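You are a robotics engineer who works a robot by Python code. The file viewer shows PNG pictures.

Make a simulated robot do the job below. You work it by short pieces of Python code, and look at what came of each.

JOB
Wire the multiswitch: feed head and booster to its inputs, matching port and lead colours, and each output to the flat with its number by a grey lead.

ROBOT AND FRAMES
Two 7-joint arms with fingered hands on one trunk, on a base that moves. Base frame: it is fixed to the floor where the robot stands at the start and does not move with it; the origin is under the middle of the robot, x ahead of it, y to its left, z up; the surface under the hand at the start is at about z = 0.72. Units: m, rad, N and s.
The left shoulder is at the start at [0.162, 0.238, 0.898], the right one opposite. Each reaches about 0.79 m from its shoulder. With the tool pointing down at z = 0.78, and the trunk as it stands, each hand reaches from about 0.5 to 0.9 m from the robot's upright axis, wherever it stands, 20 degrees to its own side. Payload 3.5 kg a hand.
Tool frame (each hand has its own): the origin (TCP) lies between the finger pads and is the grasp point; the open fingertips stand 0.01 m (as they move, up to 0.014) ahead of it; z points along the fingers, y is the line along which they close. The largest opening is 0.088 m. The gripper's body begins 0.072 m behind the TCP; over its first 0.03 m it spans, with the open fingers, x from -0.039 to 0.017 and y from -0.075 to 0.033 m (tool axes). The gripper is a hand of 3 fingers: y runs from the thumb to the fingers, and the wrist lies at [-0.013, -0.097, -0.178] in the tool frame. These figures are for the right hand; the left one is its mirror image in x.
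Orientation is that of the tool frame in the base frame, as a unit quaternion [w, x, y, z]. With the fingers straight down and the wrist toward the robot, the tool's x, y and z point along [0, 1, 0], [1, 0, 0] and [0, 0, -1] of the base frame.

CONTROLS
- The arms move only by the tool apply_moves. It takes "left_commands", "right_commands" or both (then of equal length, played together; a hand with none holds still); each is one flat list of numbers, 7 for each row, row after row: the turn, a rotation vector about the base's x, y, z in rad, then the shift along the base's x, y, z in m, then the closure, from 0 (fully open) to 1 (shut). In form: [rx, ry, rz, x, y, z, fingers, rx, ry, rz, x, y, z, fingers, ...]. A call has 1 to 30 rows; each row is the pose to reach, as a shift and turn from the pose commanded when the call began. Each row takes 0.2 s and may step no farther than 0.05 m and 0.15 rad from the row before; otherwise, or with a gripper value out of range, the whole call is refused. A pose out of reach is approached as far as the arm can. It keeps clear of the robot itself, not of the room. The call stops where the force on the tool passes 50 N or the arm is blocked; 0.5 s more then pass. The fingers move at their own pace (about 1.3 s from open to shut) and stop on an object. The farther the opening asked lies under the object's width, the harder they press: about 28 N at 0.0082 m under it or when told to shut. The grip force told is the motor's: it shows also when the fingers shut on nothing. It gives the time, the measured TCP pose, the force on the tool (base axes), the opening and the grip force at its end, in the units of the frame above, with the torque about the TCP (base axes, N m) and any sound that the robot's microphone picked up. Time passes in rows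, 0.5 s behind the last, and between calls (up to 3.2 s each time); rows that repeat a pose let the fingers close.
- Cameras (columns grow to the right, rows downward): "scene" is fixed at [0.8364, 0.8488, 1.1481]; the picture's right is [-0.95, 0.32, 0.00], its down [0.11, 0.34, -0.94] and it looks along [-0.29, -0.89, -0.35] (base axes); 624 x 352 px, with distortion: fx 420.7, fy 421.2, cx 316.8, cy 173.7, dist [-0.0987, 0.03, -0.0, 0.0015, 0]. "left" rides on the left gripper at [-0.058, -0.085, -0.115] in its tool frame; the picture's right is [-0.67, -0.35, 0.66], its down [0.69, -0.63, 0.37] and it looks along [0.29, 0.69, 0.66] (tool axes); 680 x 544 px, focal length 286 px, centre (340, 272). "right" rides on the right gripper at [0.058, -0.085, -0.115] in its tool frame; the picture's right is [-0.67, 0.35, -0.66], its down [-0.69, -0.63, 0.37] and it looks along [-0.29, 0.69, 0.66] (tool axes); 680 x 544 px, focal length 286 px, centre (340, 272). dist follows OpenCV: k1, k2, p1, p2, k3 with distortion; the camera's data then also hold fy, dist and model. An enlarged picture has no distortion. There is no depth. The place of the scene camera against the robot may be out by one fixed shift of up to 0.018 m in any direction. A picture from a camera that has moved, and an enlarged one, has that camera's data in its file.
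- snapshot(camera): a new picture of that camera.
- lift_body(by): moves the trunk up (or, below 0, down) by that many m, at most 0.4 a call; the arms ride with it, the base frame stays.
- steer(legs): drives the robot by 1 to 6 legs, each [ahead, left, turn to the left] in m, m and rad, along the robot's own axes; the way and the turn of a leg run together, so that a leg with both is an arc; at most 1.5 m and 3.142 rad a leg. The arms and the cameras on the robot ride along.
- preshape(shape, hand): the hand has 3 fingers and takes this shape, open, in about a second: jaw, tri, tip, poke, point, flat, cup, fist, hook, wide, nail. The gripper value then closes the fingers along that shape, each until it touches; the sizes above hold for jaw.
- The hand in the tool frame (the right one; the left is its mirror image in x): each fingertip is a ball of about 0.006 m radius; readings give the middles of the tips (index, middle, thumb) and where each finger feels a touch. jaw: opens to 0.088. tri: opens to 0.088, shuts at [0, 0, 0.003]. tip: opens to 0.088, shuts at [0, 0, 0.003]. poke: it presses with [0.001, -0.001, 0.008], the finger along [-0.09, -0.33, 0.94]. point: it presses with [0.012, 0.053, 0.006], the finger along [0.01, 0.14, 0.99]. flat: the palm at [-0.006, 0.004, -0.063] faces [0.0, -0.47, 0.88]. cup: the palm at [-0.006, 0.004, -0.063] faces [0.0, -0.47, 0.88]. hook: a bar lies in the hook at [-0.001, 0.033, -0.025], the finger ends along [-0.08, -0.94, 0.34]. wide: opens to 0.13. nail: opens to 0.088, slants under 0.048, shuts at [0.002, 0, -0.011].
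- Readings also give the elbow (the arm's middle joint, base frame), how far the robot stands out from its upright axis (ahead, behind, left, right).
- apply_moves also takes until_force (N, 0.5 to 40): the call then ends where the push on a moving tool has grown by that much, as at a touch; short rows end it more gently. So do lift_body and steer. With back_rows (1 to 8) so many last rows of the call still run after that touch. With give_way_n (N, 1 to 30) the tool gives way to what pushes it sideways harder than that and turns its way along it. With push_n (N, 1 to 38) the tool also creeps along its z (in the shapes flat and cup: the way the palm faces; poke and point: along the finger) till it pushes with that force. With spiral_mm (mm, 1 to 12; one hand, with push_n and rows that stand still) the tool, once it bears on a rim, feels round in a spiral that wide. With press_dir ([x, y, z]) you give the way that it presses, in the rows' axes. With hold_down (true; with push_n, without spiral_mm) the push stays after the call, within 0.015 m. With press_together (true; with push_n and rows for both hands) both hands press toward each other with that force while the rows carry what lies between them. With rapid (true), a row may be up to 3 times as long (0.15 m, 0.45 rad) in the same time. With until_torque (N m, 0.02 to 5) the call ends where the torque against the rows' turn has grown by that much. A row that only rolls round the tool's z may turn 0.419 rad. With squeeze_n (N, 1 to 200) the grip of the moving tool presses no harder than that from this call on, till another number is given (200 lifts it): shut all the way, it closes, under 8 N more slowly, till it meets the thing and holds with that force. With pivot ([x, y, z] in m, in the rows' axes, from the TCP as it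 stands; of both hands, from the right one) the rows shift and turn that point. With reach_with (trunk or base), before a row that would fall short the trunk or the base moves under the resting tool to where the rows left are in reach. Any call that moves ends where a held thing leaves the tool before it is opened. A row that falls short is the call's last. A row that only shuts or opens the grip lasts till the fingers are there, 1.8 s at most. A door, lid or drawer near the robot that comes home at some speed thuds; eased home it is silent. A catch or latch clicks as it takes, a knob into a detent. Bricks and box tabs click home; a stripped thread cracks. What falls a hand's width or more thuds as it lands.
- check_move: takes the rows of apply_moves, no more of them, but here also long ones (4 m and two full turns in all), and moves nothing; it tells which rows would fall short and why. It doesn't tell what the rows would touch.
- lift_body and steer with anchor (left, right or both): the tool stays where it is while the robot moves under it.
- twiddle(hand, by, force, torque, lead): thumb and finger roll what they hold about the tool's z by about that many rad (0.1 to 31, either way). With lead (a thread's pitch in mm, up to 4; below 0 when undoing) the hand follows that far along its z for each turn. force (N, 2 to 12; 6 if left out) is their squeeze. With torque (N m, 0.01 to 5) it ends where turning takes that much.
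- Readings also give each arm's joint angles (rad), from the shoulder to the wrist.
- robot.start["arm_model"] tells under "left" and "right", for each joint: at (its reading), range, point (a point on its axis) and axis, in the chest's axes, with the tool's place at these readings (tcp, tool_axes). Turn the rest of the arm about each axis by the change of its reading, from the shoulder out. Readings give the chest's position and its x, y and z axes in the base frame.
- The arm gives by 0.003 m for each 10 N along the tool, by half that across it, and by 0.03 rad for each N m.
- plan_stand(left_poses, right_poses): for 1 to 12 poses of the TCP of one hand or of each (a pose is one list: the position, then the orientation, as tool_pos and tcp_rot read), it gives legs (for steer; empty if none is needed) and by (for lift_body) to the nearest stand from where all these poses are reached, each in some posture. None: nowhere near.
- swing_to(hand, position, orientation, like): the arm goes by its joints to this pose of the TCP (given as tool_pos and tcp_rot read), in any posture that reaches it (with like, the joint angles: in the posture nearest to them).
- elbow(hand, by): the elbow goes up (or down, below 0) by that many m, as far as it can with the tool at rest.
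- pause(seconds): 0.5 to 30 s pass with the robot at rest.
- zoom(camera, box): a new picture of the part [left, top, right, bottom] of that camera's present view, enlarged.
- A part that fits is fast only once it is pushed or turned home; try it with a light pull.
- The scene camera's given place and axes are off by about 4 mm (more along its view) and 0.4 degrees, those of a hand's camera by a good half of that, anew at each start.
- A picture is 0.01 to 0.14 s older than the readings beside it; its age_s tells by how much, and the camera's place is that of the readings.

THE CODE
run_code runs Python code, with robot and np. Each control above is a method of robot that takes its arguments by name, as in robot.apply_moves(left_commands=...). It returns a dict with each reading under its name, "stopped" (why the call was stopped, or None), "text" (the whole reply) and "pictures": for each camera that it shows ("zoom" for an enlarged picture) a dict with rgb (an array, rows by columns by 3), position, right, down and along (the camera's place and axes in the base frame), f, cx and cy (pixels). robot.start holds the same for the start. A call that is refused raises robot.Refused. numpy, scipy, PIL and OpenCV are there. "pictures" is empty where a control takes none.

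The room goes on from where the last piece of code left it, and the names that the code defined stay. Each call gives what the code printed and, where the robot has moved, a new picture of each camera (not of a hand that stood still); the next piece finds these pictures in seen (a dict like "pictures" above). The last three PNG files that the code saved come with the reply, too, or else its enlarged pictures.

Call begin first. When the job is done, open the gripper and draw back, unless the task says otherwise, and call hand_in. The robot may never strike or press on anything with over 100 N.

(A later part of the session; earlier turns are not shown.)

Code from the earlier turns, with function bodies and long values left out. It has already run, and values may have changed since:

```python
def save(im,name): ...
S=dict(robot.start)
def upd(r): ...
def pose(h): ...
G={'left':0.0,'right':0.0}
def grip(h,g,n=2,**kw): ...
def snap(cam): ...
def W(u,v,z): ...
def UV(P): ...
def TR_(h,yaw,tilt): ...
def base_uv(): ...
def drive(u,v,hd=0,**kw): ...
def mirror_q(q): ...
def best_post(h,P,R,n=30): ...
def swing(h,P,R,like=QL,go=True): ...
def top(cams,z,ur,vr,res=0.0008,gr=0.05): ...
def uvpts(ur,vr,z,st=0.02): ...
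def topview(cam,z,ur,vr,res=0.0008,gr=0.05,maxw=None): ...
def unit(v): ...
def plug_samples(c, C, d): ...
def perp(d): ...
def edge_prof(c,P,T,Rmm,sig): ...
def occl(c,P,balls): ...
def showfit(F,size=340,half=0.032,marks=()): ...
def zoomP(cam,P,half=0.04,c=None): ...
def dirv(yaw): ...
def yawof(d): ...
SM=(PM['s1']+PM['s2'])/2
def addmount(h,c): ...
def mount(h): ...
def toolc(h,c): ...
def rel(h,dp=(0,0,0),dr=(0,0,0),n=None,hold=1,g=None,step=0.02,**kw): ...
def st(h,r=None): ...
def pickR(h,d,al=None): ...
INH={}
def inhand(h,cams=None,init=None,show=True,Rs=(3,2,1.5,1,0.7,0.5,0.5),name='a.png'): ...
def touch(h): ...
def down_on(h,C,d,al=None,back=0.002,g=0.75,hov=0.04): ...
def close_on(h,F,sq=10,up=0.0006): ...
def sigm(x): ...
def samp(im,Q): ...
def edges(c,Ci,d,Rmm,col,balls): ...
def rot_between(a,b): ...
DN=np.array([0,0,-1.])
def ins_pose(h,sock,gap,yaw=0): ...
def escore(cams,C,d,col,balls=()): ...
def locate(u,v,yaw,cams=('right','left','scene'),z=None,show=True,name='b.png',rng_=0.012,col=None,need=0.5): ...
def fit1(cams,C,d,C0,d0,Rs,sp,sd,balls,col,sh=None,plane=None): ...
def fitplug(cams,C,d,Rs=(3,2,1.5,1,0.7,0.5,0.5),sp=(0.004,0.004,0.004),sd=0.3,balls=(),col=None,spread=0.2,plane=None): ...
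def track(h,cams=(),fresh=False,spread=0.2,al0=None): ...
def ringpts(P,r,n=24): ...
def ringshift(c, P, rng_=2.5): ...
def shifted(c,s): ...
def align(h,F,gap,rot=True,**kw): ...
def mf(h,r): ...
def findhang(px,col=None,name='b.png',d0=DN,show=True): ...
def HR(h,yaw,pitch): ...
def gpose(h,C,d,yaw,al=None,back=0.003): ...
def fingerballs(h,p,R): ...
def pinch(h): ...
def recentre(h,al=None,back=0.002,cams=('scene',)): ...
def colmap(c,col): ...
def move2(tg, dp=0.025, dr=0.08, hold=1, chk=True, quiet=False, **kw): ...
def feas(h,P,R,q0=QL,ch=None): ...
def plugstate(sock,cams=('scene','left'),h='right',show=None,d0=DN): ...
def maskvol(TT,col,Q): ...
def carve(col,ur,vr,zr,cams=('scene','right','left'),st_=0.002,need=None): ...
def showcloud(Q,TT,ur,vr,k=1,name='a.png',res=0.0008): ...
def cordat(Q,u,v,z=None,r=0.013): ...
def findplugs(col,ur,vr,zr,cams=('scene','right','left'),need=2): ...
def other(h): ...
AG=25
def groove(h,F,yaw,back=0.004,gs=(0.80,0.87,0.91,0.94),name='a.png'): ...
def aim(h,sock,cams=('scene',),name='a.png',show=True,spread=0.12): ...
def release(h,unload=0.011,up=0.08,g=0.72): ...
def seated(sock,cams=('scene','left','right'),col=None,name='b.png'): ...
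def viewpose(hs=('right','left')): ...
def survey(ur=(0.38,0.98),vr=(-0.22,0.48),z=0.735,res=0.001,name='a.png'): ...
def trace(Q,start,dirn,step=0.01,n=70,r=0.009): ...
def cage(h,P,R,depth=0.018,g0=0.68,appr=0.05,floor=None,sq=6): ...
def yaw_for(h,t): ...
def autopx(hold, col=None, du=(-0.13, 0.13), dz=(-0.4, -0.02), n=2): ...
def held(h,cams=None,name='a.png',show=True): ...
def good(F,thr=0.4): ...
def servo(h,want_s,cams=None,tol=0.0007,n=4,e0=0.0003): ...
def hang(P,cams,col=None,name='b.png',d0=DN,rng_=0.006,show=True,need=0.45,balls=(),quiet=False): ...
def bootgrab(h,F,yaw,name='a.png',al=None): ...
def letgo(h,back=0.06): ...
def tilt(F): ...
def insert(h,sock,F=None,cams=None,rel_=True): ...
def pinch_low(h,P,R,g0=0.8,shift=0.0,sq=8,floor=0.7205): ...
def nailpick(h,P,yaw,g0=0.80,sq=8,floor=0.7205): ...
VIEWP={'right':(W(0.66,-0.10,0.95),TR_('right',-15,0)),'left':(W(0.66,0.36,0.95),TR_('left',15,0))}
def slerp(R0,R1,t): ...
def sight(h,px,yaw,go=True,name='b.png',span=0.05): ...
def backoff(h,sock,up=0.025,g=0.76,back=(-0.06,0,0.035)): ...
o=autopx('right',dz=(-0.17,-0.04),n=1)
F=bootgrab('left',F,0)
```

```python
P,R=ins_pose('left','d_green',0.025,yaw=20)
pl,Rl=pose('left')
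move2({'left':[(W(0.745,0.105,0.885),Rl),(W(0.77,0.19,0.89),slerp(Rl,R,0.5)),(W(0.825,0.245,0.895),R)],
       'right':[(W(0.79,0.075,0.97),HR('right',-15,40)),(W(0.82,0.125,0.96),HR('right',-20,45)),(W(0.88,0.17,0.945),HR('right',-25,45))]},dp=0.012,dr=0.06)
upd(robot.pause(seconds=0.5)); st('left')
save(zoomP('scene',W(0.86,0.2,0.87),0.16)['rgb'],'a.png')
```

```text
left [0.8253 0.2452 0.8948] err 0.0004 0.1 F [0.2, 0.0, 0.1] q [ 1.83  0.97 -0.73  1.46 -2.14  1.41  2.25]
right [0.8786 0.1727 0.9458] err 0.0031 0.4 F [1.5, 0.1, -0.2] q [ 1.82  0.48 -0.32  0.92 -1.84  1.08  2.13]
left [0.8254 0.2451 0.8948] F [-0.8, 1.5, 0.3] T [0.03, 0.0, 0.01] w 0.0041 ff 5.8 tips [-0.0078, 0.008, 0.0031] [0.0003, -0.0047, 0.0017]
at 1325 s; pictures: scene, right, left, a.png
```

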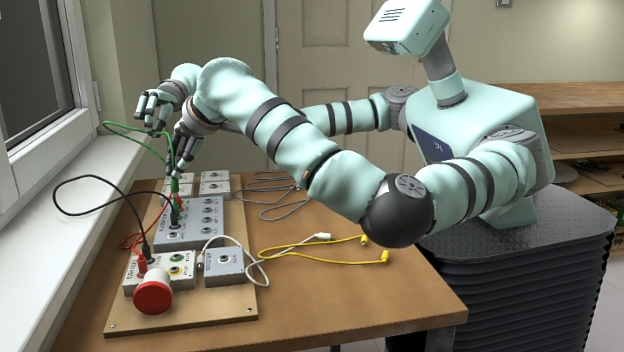

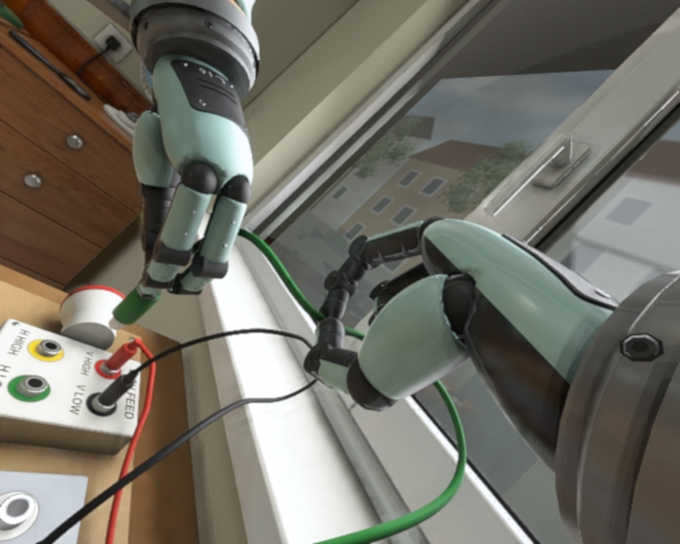

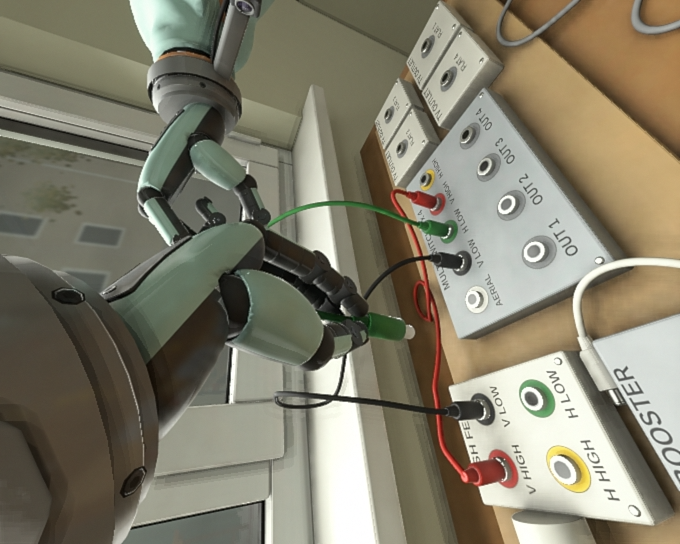

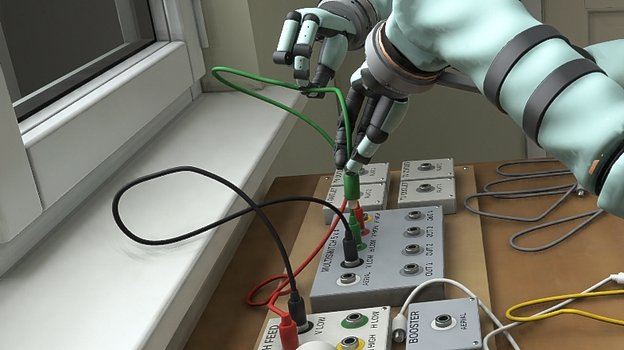

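```python
grip('right',0.45,3,squeeze_n=200); p,R_=pose('right'); rel('right',-R_[:,2]*0.07,step=0.015)
move2({'right':[(W(0.80,0.07,0.97),TR_('right',-15,10))]},dp=0.03,quiet=True)
held('left',('right',),show=False)
P,R=ins_pose('left','d_green',0.025,yaw=20)
move2({'left':[(P+[0,0,0.03],R),(P,R)]},dp=0.015,dr=0.06)
upd(robot.pause(seconds=1))
F=aim('left','d_green',('scene','right'),spread=0.2)
```

```text
hang [0.8276 0.2441 0.8735] lean [2.1 8.9] [0.75 0.69 0.58]
held alpha 20 side -14 boot xy [-1.2  3.5] s 39.7 tips [-8.  8.  7.  6.  0. -5.] 5.9
left [0.8319 0.2927 0.8296] err 0.0012 0.4 F [0.2, 0.5, 0.2] q [ 1.55  1.02 -0.57  1.46 -1.97  1.25  2.15]
t 1333.9 tip-sock [-0.1 -0.  25.2] lean [0.5 0.3] alpha 19 side -14 [-7.4 -0.8 20.4] [0.88 0.68 0.75] [99, 18, 17]
at 1334 s; pictures: scene, right, left, a.png
```

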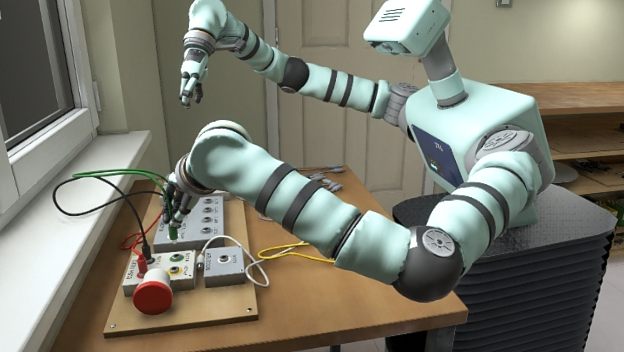

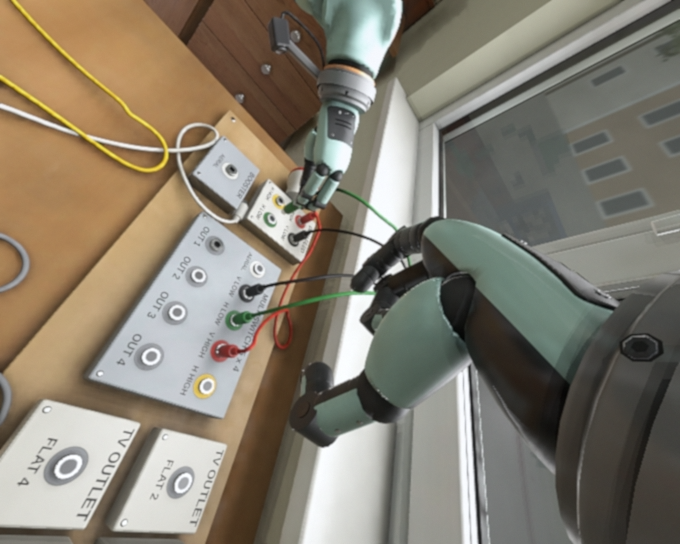

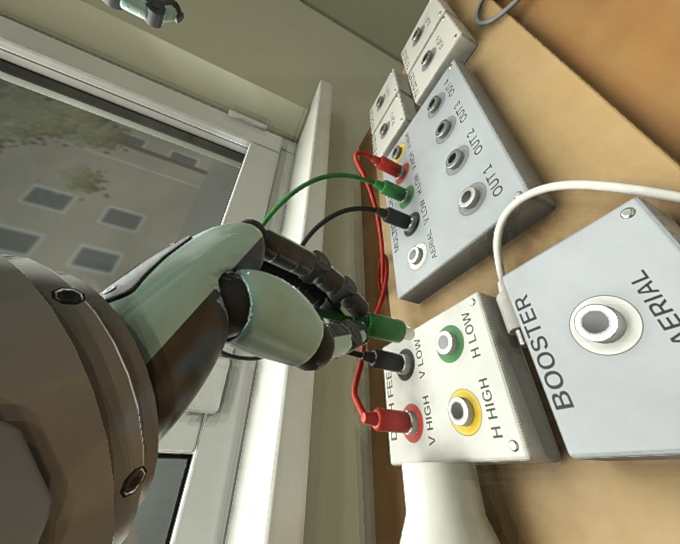

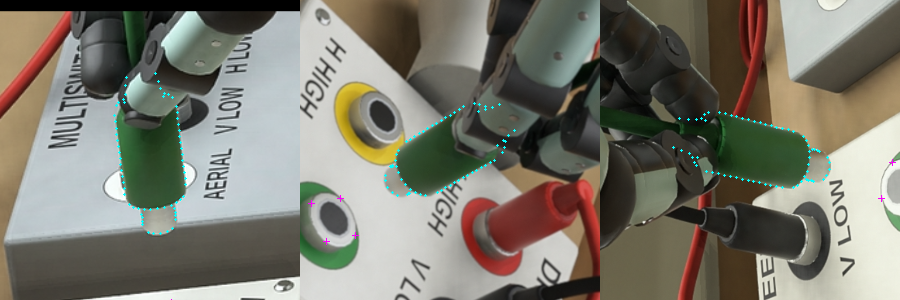

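```python
F=insert('left','d_green',F,rel_=False)
backoff('left','d_green')
viewpose()
COL='yellow'
ur,vr=(0.44,0.72),(0.21,0.35)
Q,TT=carve('yellow',ur,vr,(0.721,0.77),st_=0.0015)
for u,v in [(0.56,0.305),(0.58,0.30),(0.60,0.295),(0.62,0.29),(0.58,0.235),(0.62,0.235),(0.65,0.238)]: cordat(Q,u,v,0.728,r=0.011)
survey((0.42,0.85),(0.15,0.42),0.728,res=0.0007)
```

```text
t 1335.1 tip-sock [-0.2 -0.1  4.5] lean [0.5 0.1] alpha 19 side -14 [-7.3 -0.7 20.7] [0.76 0.78 0.84] [99, 15, 14]
t 1337.7 tip-sock [ 0.1  0.2 -1.8] lean [2.1 0.8] alpha 18 side -14 [-6.4  0.  20.1] [0.72 0.68 0.83] [99, 13, 14]
t 1339.1 tip-sock [ 0.3 -0.3 -3.2] lean [ 2.6 -0.2] alpha 18 side -13 [-6.5  0.2 18.2] [0.71 0.72 0.88] [99, 12, 12]
-0.4:1 -3.3:3 -3.3:4 -6.0:6 -5.4:7 -7.4:9 -9.2:11 -11.9:9* heard: snap -12.4:11 -13.3:14 [-0.4  0.5 14.4]
left [0.8334 0.2926 0.8175] F [0.1, 0.6, -0.5] T [0.03, -0.02, -0.03] w 0.0218 ff 0.0 tips [-0.0075, 0.0174, 0.0032] [-0.0003, -0.0171, 0.0022]  
left [0.7727 0.2928 0.8512] F [-0.8, -0.3, 0.6] T [-0.02, -0.07, 0.04] w 0.0217 ff 0.1 tips [-0.0075, 0.0174, 0.0032] [-0.0003, -0.0171, 0.0022]  
hang [0.8337 0.2885 0.7735] lean [0.5 2.7] [0.62 0.65 0.65]
d_green gap -0.7
cord [0.5605 0.3059 0.7271] [ 0.96 -0.24  0.13] 234
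cord [0.5795 0.3015 0.7302] [ 0.96 -0.21  0.19] 251
cord [0.5999 0.2967 0.7348] [ 0.94 -0.23  0.25] 272
cord [0.6173 0.2926 0.7399] [ 0.93 -0.22  0.3 ] 277
cord [0.5795 0.2356 0.7276] [1.   0.01 0.03] 242
cord [0.62   0.236  0.7288] [ 1.   -0.02  0.04] 242
cord [0.6501 0.2368 0.7283] [ 1.    0.08 -0.02] 263
at 1360 s; pictures: scene, right, left, c.png, a.png
```

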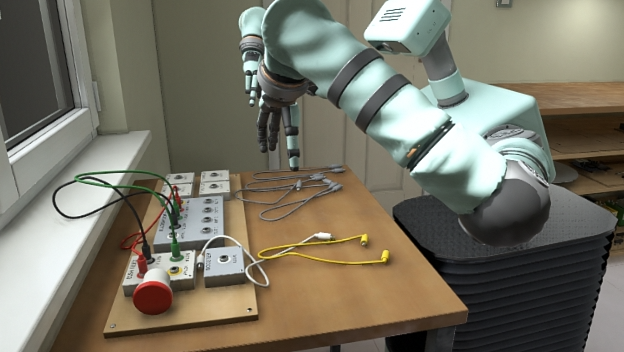

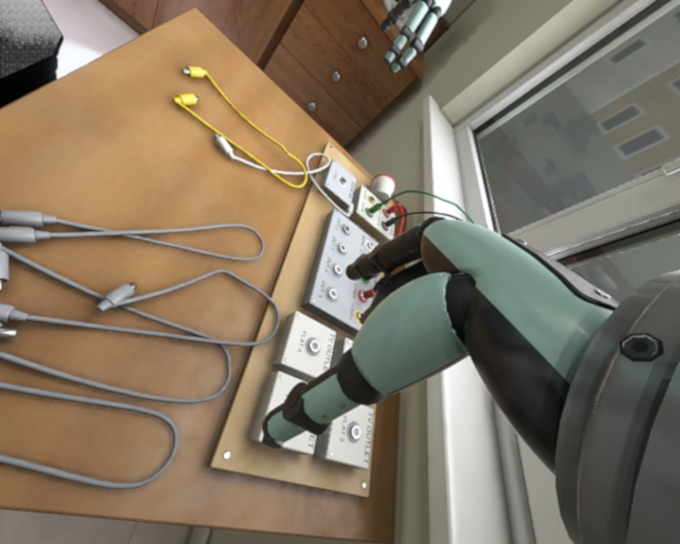

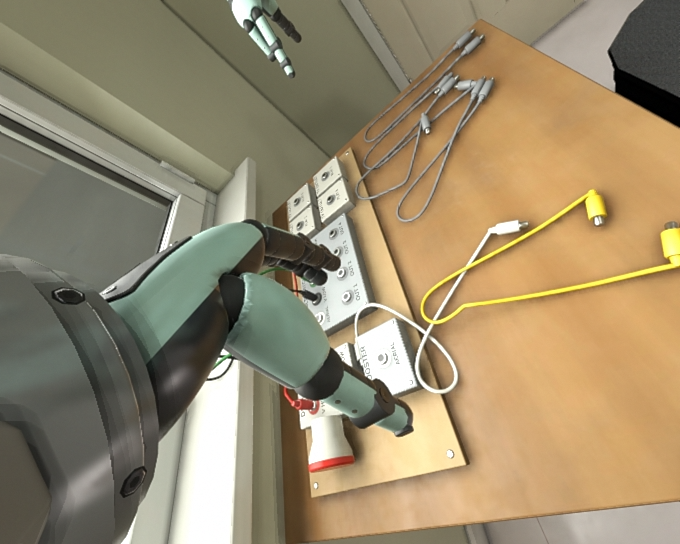

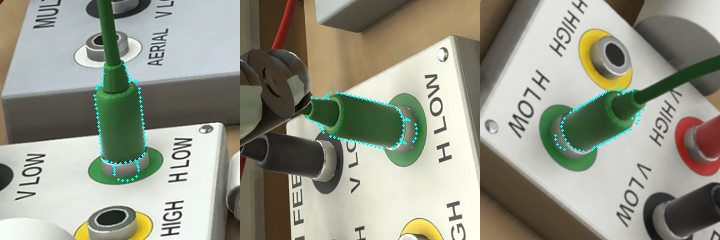

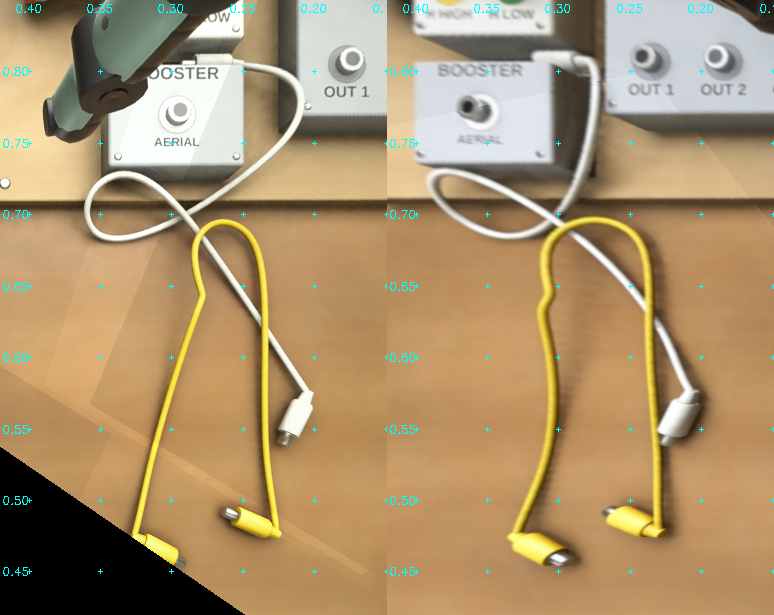

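```python
move2({'left':[(W(0.60,0.58,0.98),TR_('left',15,0))]},dp=0.04,quiet=True)
P,t=cordat(Q,0.60,0.297,0.735,r=0.011); yw=yaw_for('right',t); print(yw)
move2({'right':[(W(0.62,0.20,0.86),TR_('right',yw,0))]},dp=0.04,quiet=True)
nailpick('right',P,yw)
rel('right',[0,0,0.04],step=0.008)
save(zoomP('scene',W(0.6,0.29,0.75),0.13)['rgb'],'a.png')
```

```text
cord [0.6003 0.2966 0.7349] [ 0.94 -0.22  0.25] 272
-13.430594435495863
down [0.6035 0.2981 0.7155] True
right [0.6033 0.2984 0.7298] F [-0.3, 0.2, 0.0] T [0.0, 0.0, 0.01] w 0.0015 ff 7.8 tips [0.003, 0.004, -0.0113] [0.0018, -0.0079, -0.0128]
at 1379 s; pictures: scene, right, left, a.png
```

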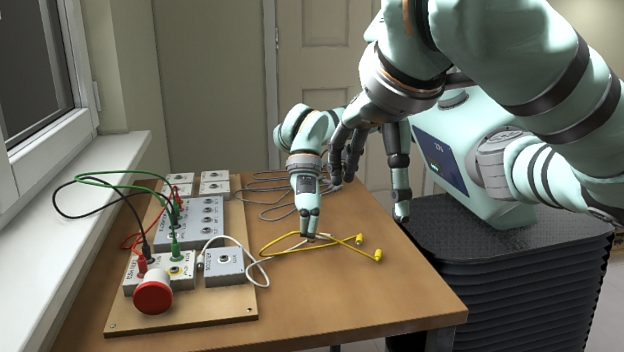

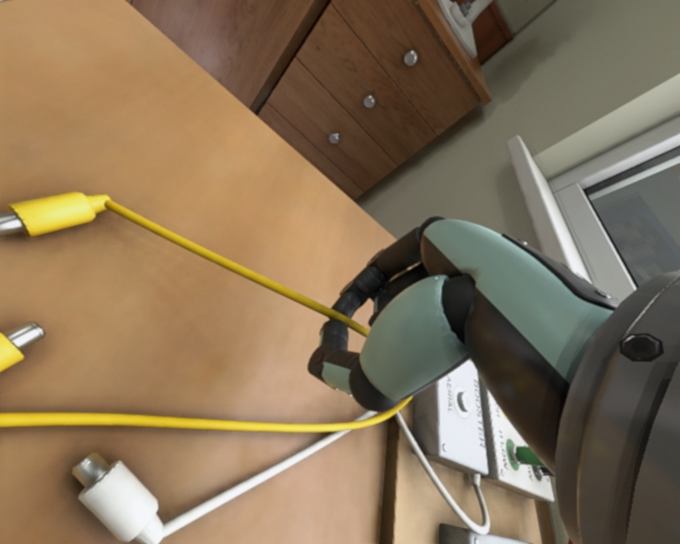

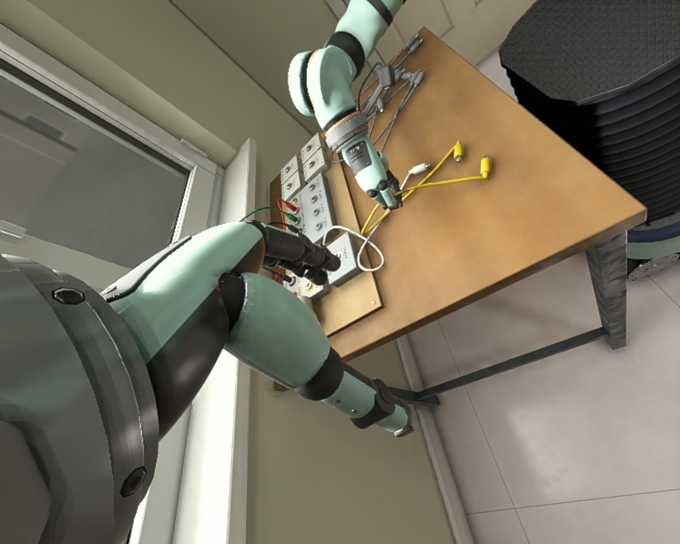

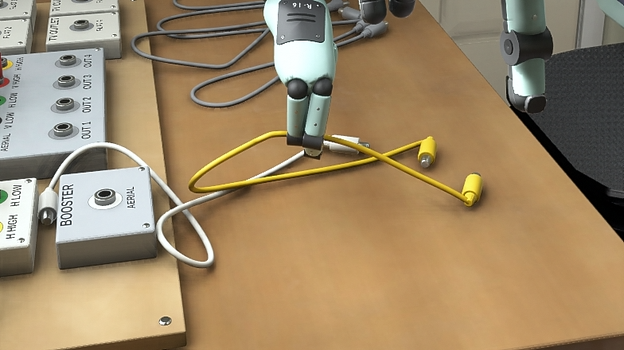

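```python
move2({'right':[(W(0.59,0.28,0.86),HR('right',-5,10)),(W(0.57,0.26,0.98),HR('right',5,30)),(W(0.58,0.22,1.09),HR('right',14,42)),(W(0.68,0.11,1.11),HR('right',25,42))]},dp=0.011,dr=0.06)
move2({'left':[VIEWP['left']]},dp=0.04,quiet=True)
upd(robot.pause(seconds=2))
o=autopx('right',dz=(-0.38,-0.2),n=1)
F=sight('left',o[0][0],-20)
```

```text
right [0.6796 0.1102 1.1101] err 0.0005 0.3 F [-0.4, 0.2, -0.3] q [ 2.17  0.64 -0.39  0.79 -1.52  2.11  1.6 ]
[([238.0, 189.0], 1.0)]
hang [0.7212 0.1055 0.7977] lean [0.2 1.8] [0.71 0.72]
at 1400 s; pictures: scene, right, left, b.png
```

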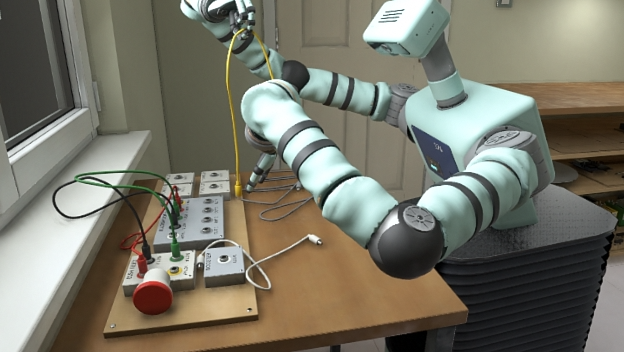

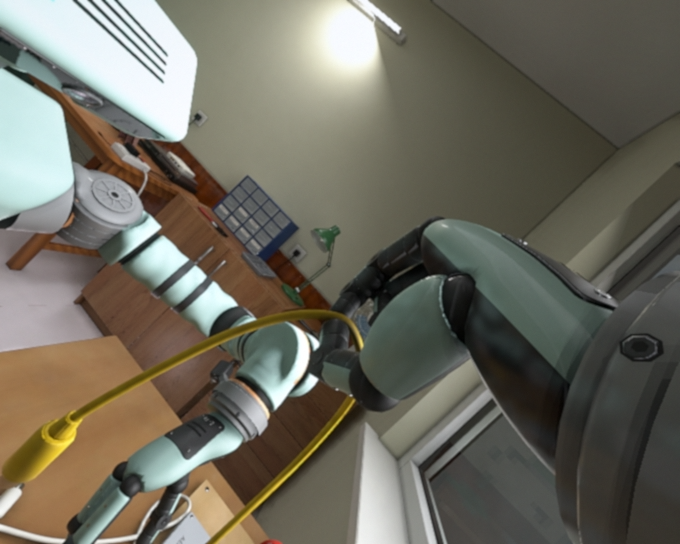

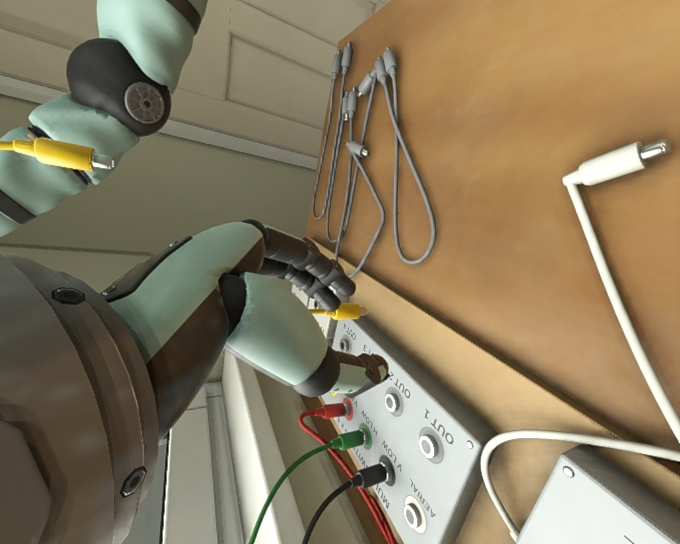

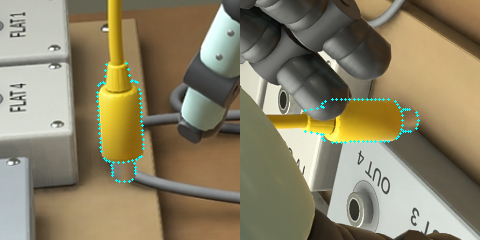

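```python
F=bootgrab('left',F,-20,name='b.png')
assert good(F) and 0.034<SM+(INH['left'][0][2]-0.003)/INH['left'][1][2]<0.046
pl,Rl=pose('left')
P,R=ins_pose('left','m_yellow',0.028,yaw=20)
move2({'left':[(pl+[0,0.02,0.04],Rl),(W(0.78,0.08,0.86),slerp(Rl,R,0.5)),(P+[0,0,0.02],R),(P,R)],
       'right':[(W(0.70,0.01,1.07),HR('right',15,30)),(W(0.73,-0.08,1.03),HR('right',0,15)),(W(0.77,-0.11,0.98),TR_('right',-15,5)),(W(0.78,-0.11,0.96),TR_('right',-15,5))]},dp=0.015,dr=0.06)
upd(robot.pause(seconds=1))
F=aim('left','m_yellow',('scene','right'),spread=0.2)
```

```text
off [-4.8 -2.1 -5.4] [0.68 0.79];  off [ 0.8 -0.1  0.6] [0.67 0.77];
  off [2.  1.5 0.5] [0.67 0.77];  off [-0.3 -2.8  0.2] [0.67 0.76];  off [0.2 1.9 0.2] [0.65 0.79];
hang [0.7153 0.0969 0.7968] lean [ -1.4 -15.7] [0.74 0.69]
held alpha 21 side 17 boot xy [-0.4  6.3] s 41.5 tips [-6. -0.  7.  4.  1. -4.] 3.2
left hand would fall short: row 22, 23, 24 (row 22: the arm is stretched; short by 0.01 m and 0.052 rad; no clear posture reaches the last pose from here; it does with the base 0.1 m ahead and 0.0 to the left; it does with the tool turned by [0.122, -0.489, -0.157] rad about the base axes; with reach_with the robot looks for a place from which the rows are in reach)
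left fingertips at the last pose, as now bent (base frame): [[0.843, -0.031, 0.833], [0.856, -0.032, 0.836], [0.849, -0.027, 0.836]]
right fingertips at the last pose, as now bent (base frame): [[0.761, -0.188, 0.97], [0.765, -0.196, 1.009], [0.758, -0.199, 0.971]]
Traceback (most recent call last):
  File "code143", line 5, in <module>
    move2({'left':[(pl+[0,0.02,0.04],Rl),(W(0.78,0.08,0.86),slerp(Rl,R,0.5)),(P+[0,0,0.02],R),(P,R)],
    ~~~~~^^^^^^^^^^^^^^^^^^^^^^^^^^^^^^^^^^^^^^^^^^^^^^^^^^^^^^^^^^^^^^^^^^^^^^^^^^^^^^^^^^^^^^^^^^^^
  File "code52", line 15, in move2
    if not t.startswith('every'): print(t); raise RuntimeError('unreachable')
                                            ^^^^^^^^^^^^^^^^^^^^^^^^^^^^^^^^^
RuntimeError: unreachable
at 1419 s; pictures: scene, left, b.png
```

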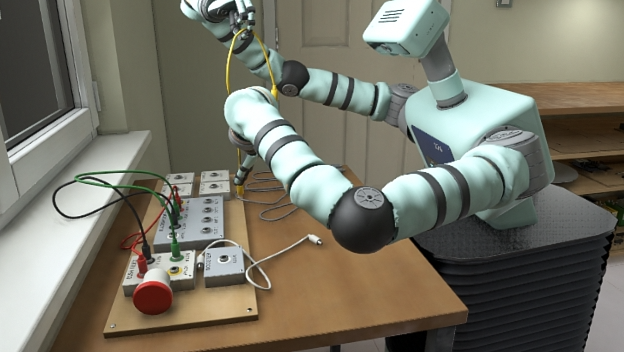

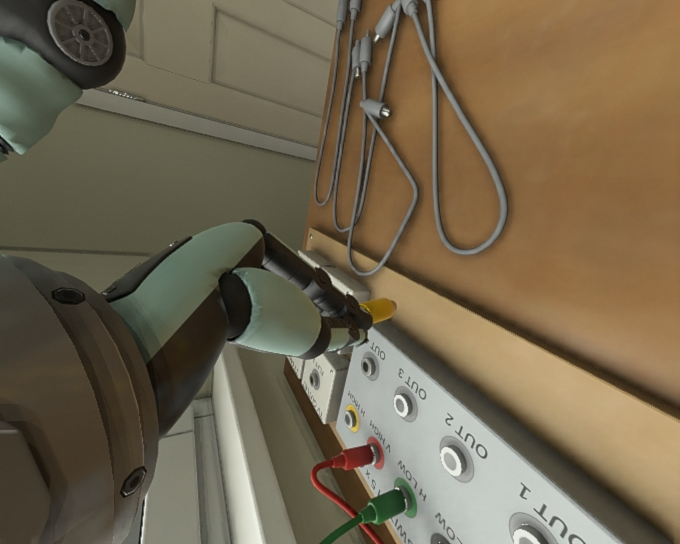

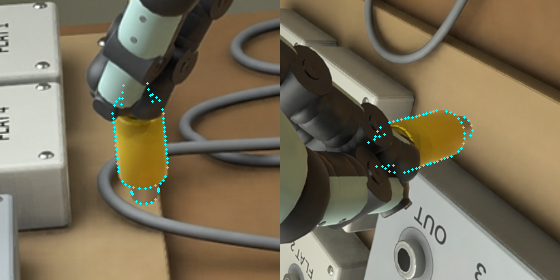

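```python
grip('left',0.62,3,squeeze_n=200); upd(robot.pause(seconds=4))
c0=snap('left'); p,Rt=toolc('left',c0)
F=hang(W(0.7165,0.10,0.797),('scene','left'),balls=fingerballs('left',p,Rt),show=False)
for i in range(3):
    upd(robot.pause(seconds=0.5)); F=hang(F['C'],('scene','left'),balls=fingerballs('left',p,Rt),rng_=0.003,show=(i==2))
```

```text
hang [0.7117 0.1004 0.8042] lean [10.5 -8.9] [0.28 0.04]
Traceback (most recent call last):
  File "code144", line 3, in <module>
    F=hang(W(0.7165,0.10,0.797),('scene','left'),balls=fingerballs('left',p,Rt),show=False)
  File "code83", line 38, in hang
    assert F['q'].max()>need,'poor fit'
           ^^^^^^^^^^^^^^^^^
AssertionError: poor fit
at 1425 s; pictures: scene, left, 2455_zoom.png, 2457_zoom.png
```

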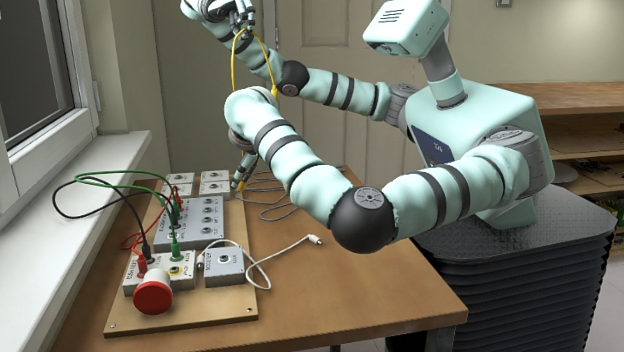

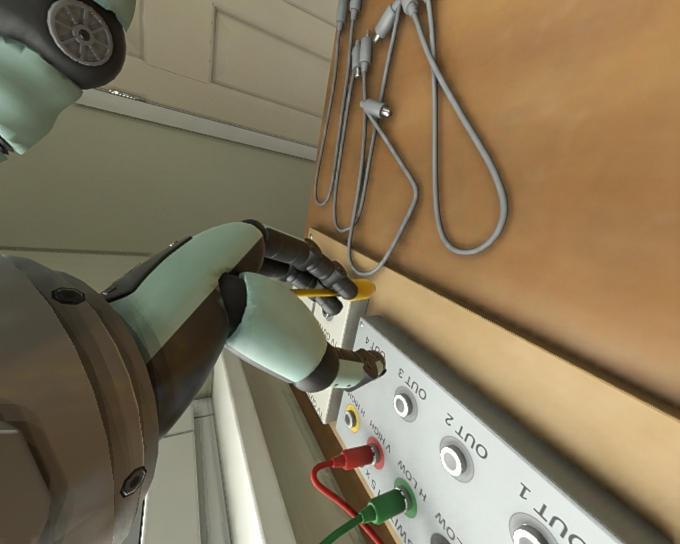

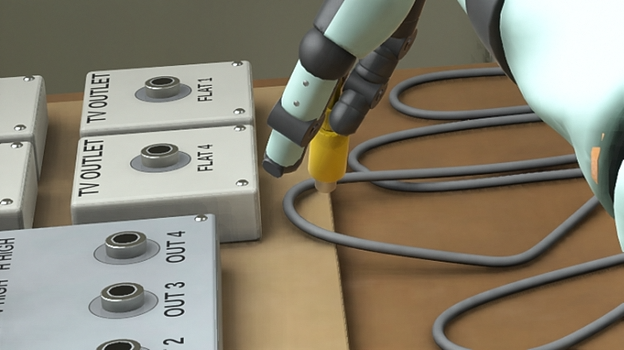

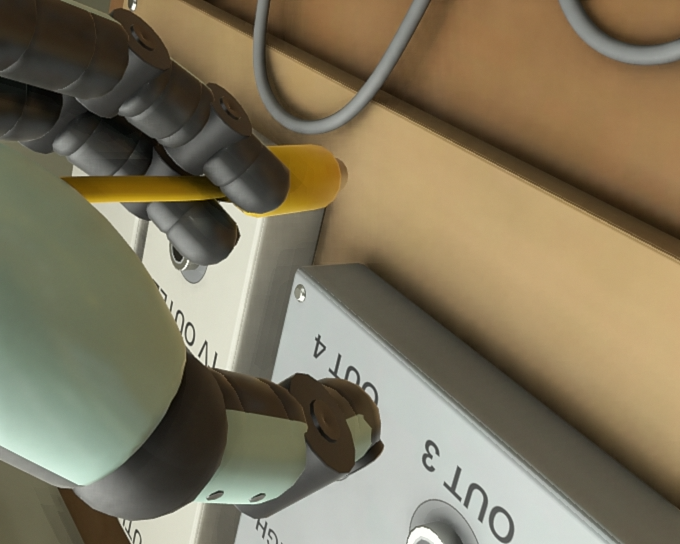

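```python
print(S['left_fingertips'])
r=rel('left',W(0,-0.02,-0.012)-W(0,0,0),step=0.004,until_force=2.5); st('left',r); upd(robot.pause(seconds=1)); print(S['left_fingertips'])
save(zoomP('left',pose('left')[0],0.05)['rgb'],'a.png'); save(zoomP('scene',pose('left')[0],0.05)['rgb'],'b.png')
```

```text
[[-0.0078, 0.0222, 0.0034], [0.0067, 0.0218, 0.0039], [0.0001, -0.0237, 0.0029]]
left [0.7184 0.0883 0.8074] F [1.1, -0.1, -0.1] T [0.0, -0.01, 0.01] w 0.0334 ff 0.0 tips [-0.0073, 0.0232, 0.0031] [0.0001, -0.0237, 0.0029]  
[[-0.0079, 0.0224, 0.0038], [0.0069, 0.0221, 0.0043], [0.0001, -0.0237, 0.0029]]
at 1427 s; pictures: scene, left, a.png, b.png
```

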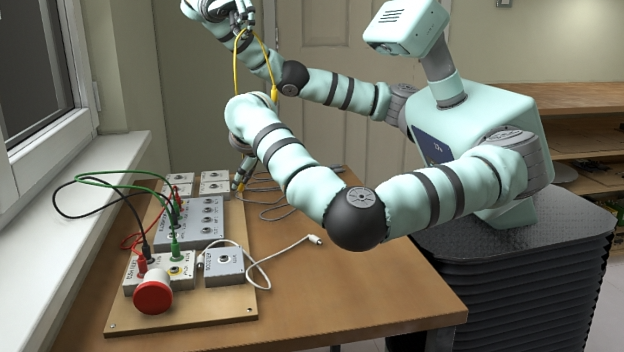

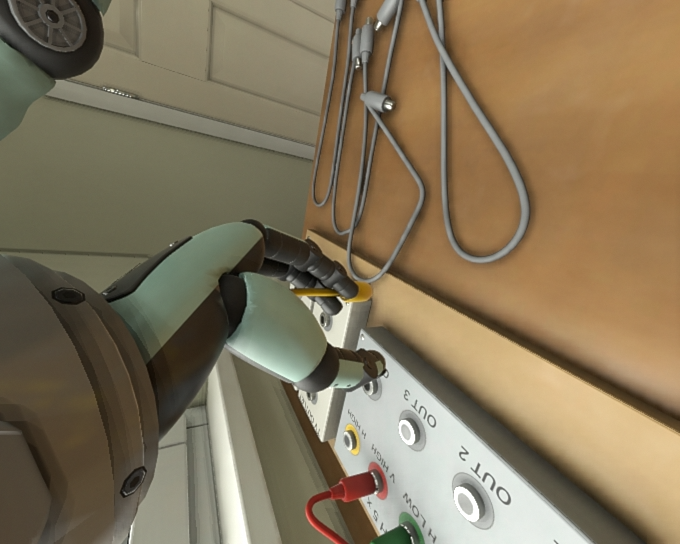

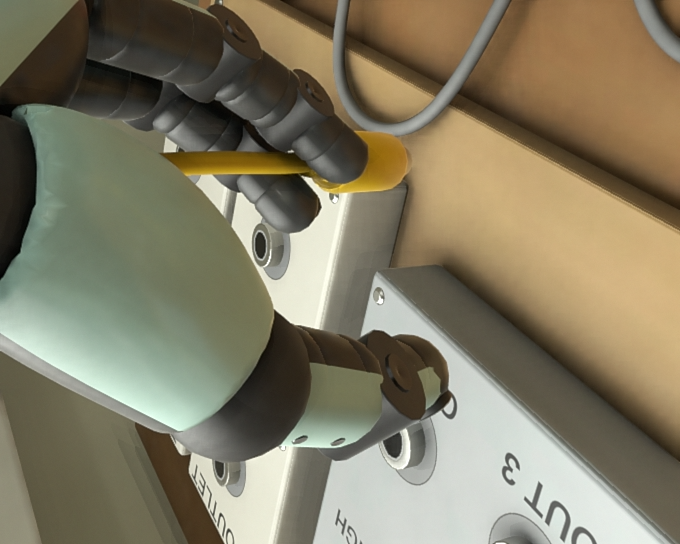

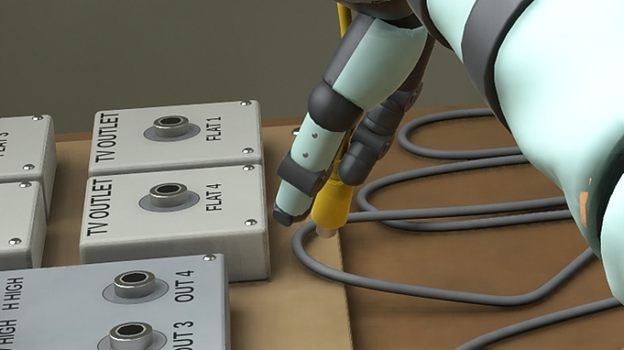

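```python
rel('left',W(0,0.045,0.012)-W(0,0,0),step=0.008)
upd(robot.preshape(shape='tip',hand='left')); G['left']=0; upd(robot.pause(seconds=1.5)); print(S['left_fingertips'])
save(zoomP('left',pose('left')[0],0.08)['rgb'],'a.png'); save(zoomP('scene',pose('left')[0],0.08)['rgb'],'b.png')
```

```text
[[-0.0008, 0.0489, 0.002], [0.0069, -0.0034, -0.0395], [-0.0002, -0.0505, 0.001]]
at 1431 s; pictures: scene, left, a.png, b.png
```

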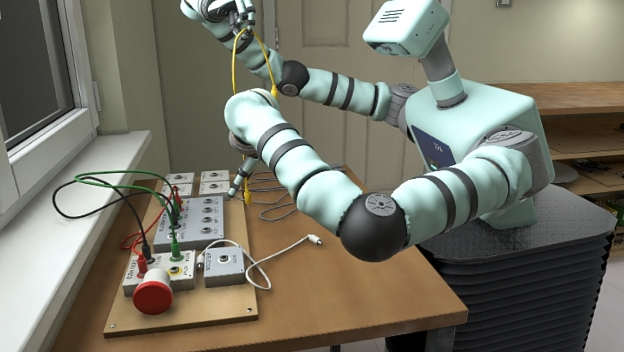

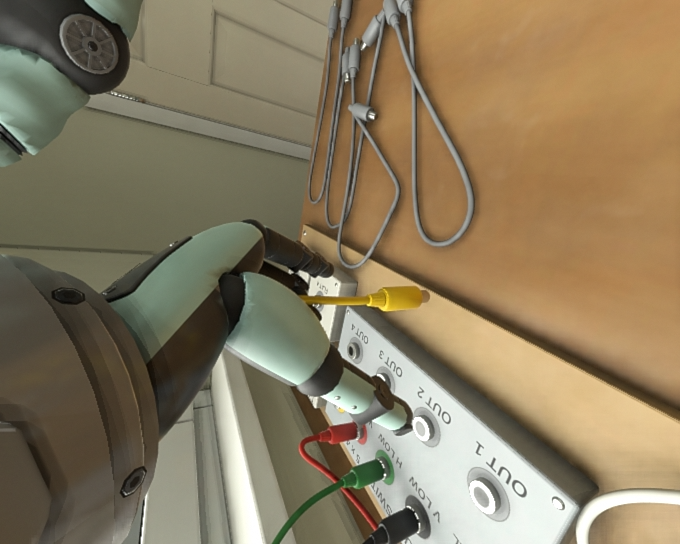

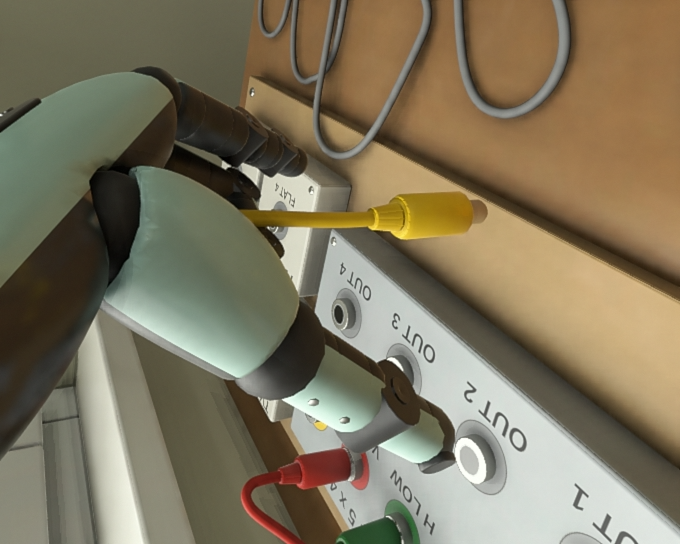

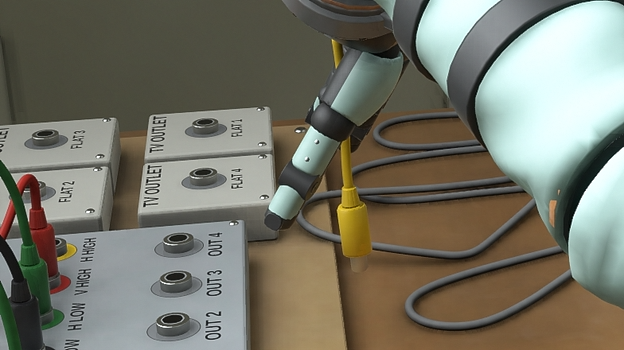

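```python
p,R_=pose('left')
rel('left',R_[:,1]*0.038,step=0.008); fw=unit(R_[:,2]*[1,1,0])
rel('left',-fw*0.08,step=0.01); upd(robot.pause(seconds=1.5))
save(zoomP('left',W(0.71,0.10,0.80),0.08)['rgb'],'a.png'); save(zoomP('scene',W(0.69,0.10,0.83),0.08)['rgb'],'b.png')
```

```text
at 1437 s; pictures: scene, left, a.png, b.png
```

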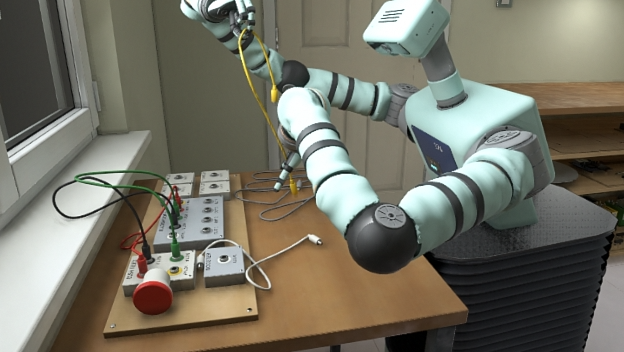

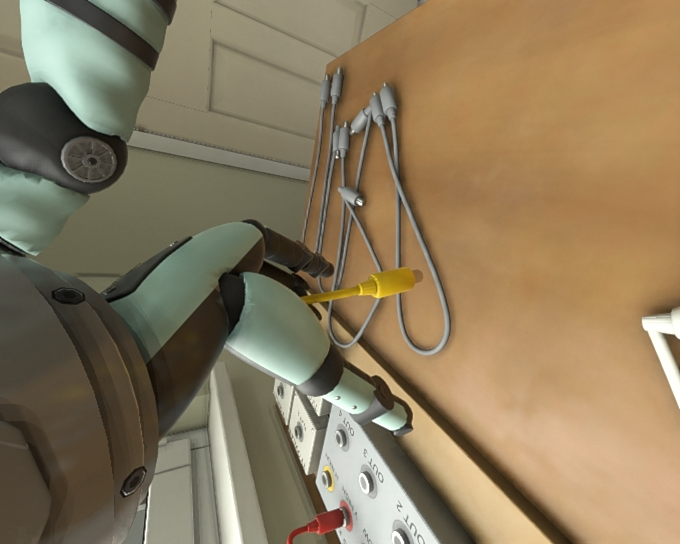

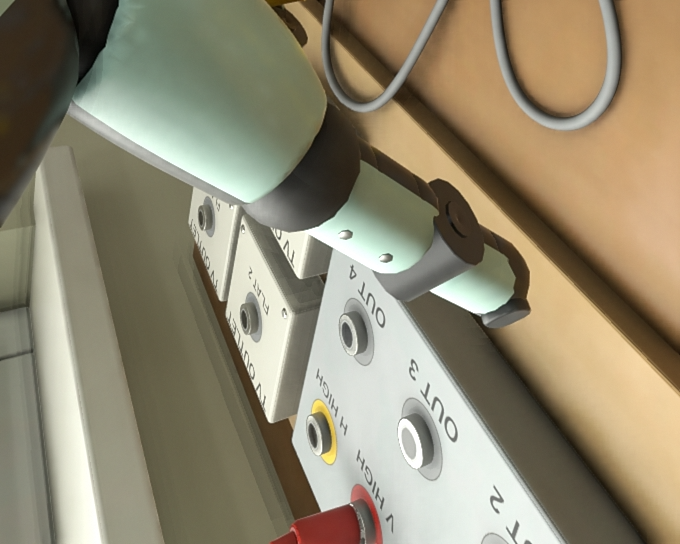

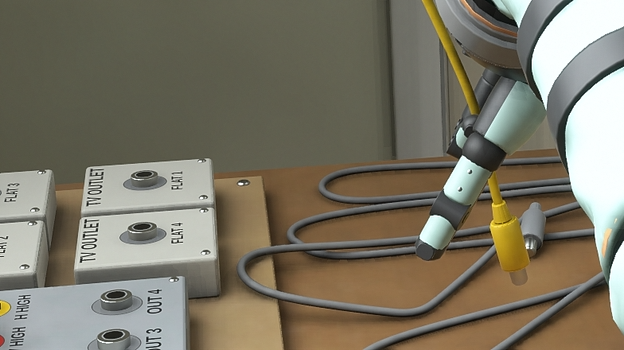

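```python
rel('left',fw*0.045-R_[:,1]*0.02,step=0.01)
upd(robot.preshape(shape='tri',hand='left')); G['left']=0; upd(robot.pause(seconds=3)); print(S['left_fingertips'])
save(zoomP('left',W(0.70,0.10,0.80),0.08)['rgb'],'a.png'); save(zoomP('scene',W(0.69,0.10,0.83),0.08)['rgb'],'b.png')
```

```text
[[-0.0071, 0.0483, 0.0031], [0.007, 0.0501, 0.0037], [-0.0002, -0.0505, 0.001]]
at 1443 s; pictures: scene, left, a.png, b.png
```

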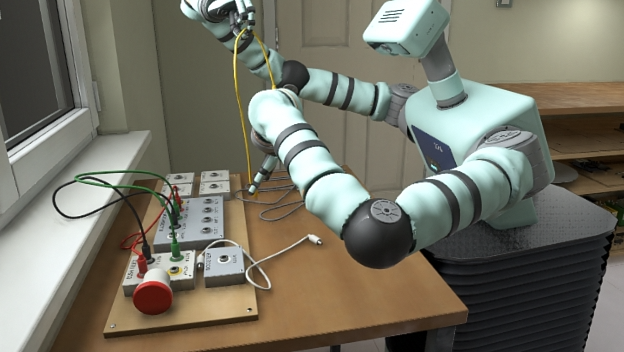

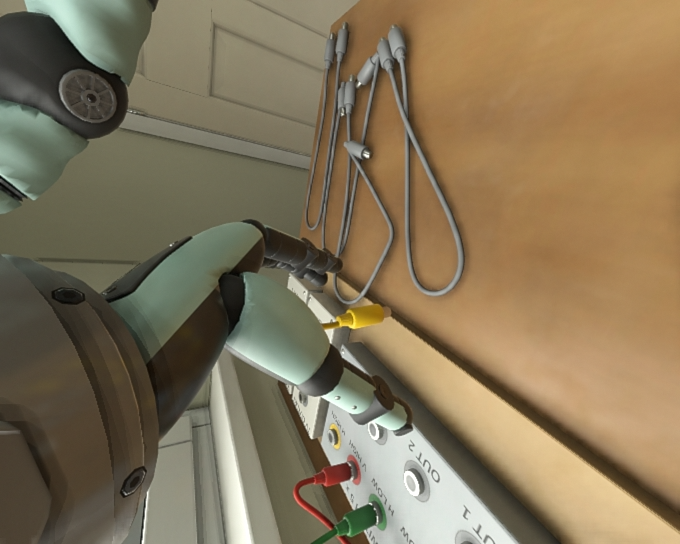

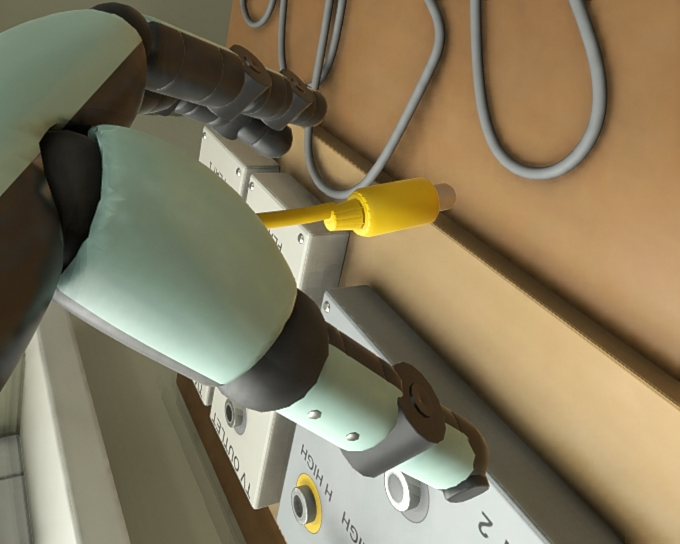

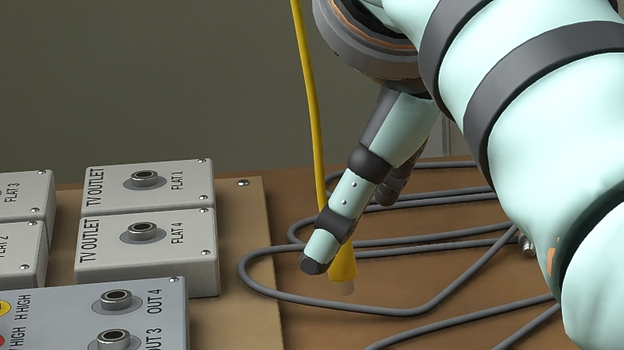

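```python
rel('left',-fw*0.04,step=0.01); upd(robot.pause(seconds=6))
o=autopx('right',dz=(-0.38,-0.2),n=1)
F=sight('left',o[0][0],-20)
def bootgrab(h,F,yaw,name='a.png',al=None,s=0.0392):
    al=al or AG; dd=unit(F['d']+DN*0.6)
    P,R=gpose(h,F['C'],dd,yaw,al=al,back=0); P=P-F['d']*(s-SM); fw=unit(R[:,2]*[1,1,0])
    if abs(G[h]-0.62)>0.03: grip(h,0.62,2,squeeze_n=200)
    move2({h:[(P-fw*0.04,R),(P,R)]},dp=0.012,quiet=True); upd(robot.pause(seconds=1.5))
    INH[h]=(R.T@(F['C']-P),R.T@F['d'])
    servo(h,s,tol=0.002,n=2); grip(h,0.78,2); upd(robot.pause(seconds=1.5)); servo(h,s,tol=0.0015,n=4)
    for g in (0.88,0.94,1.0): grip(h,g,2,squeeze_n=6)
    upd(robot.pause(seconds=1)); F=held(h,(other(h),),name=name)
    T=np.array(S[h+'_fingertips']); Ct,dt=INH[h]
    F['ok']=bool(good(F) and T[0,1]>0.003 and T[1,1]>0.003 and -0.43<dt[1]<0.15 and 0.034<SM+(Ct[2]-0.003)/dt[2]<0.044); print('grasp ok',F['ok'])
    return F
F=bootgrab('left',F,-20)
```

```text
[([246.0, 191.0], 0.99)]
hang [0.7109 0.0898 0.7802] lean [-1.6  6.2] [0.72 0.02]
Traceback (most recent call last):
  File "code149", line 3, in <module>
    F=sight('left',o[0][0],-20)
  File "code133", line 10, in sight
    F=hang(P,('scene',h,other(h)),rng_=0.003,d0=DN,balls=balls,name=name,need=0.3); assert good(F),'only one view fits'
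                                                                                           ~~~~^^^
AssertionError: only one view fits
at 1457 s; pictures: scene, left, b.png
```

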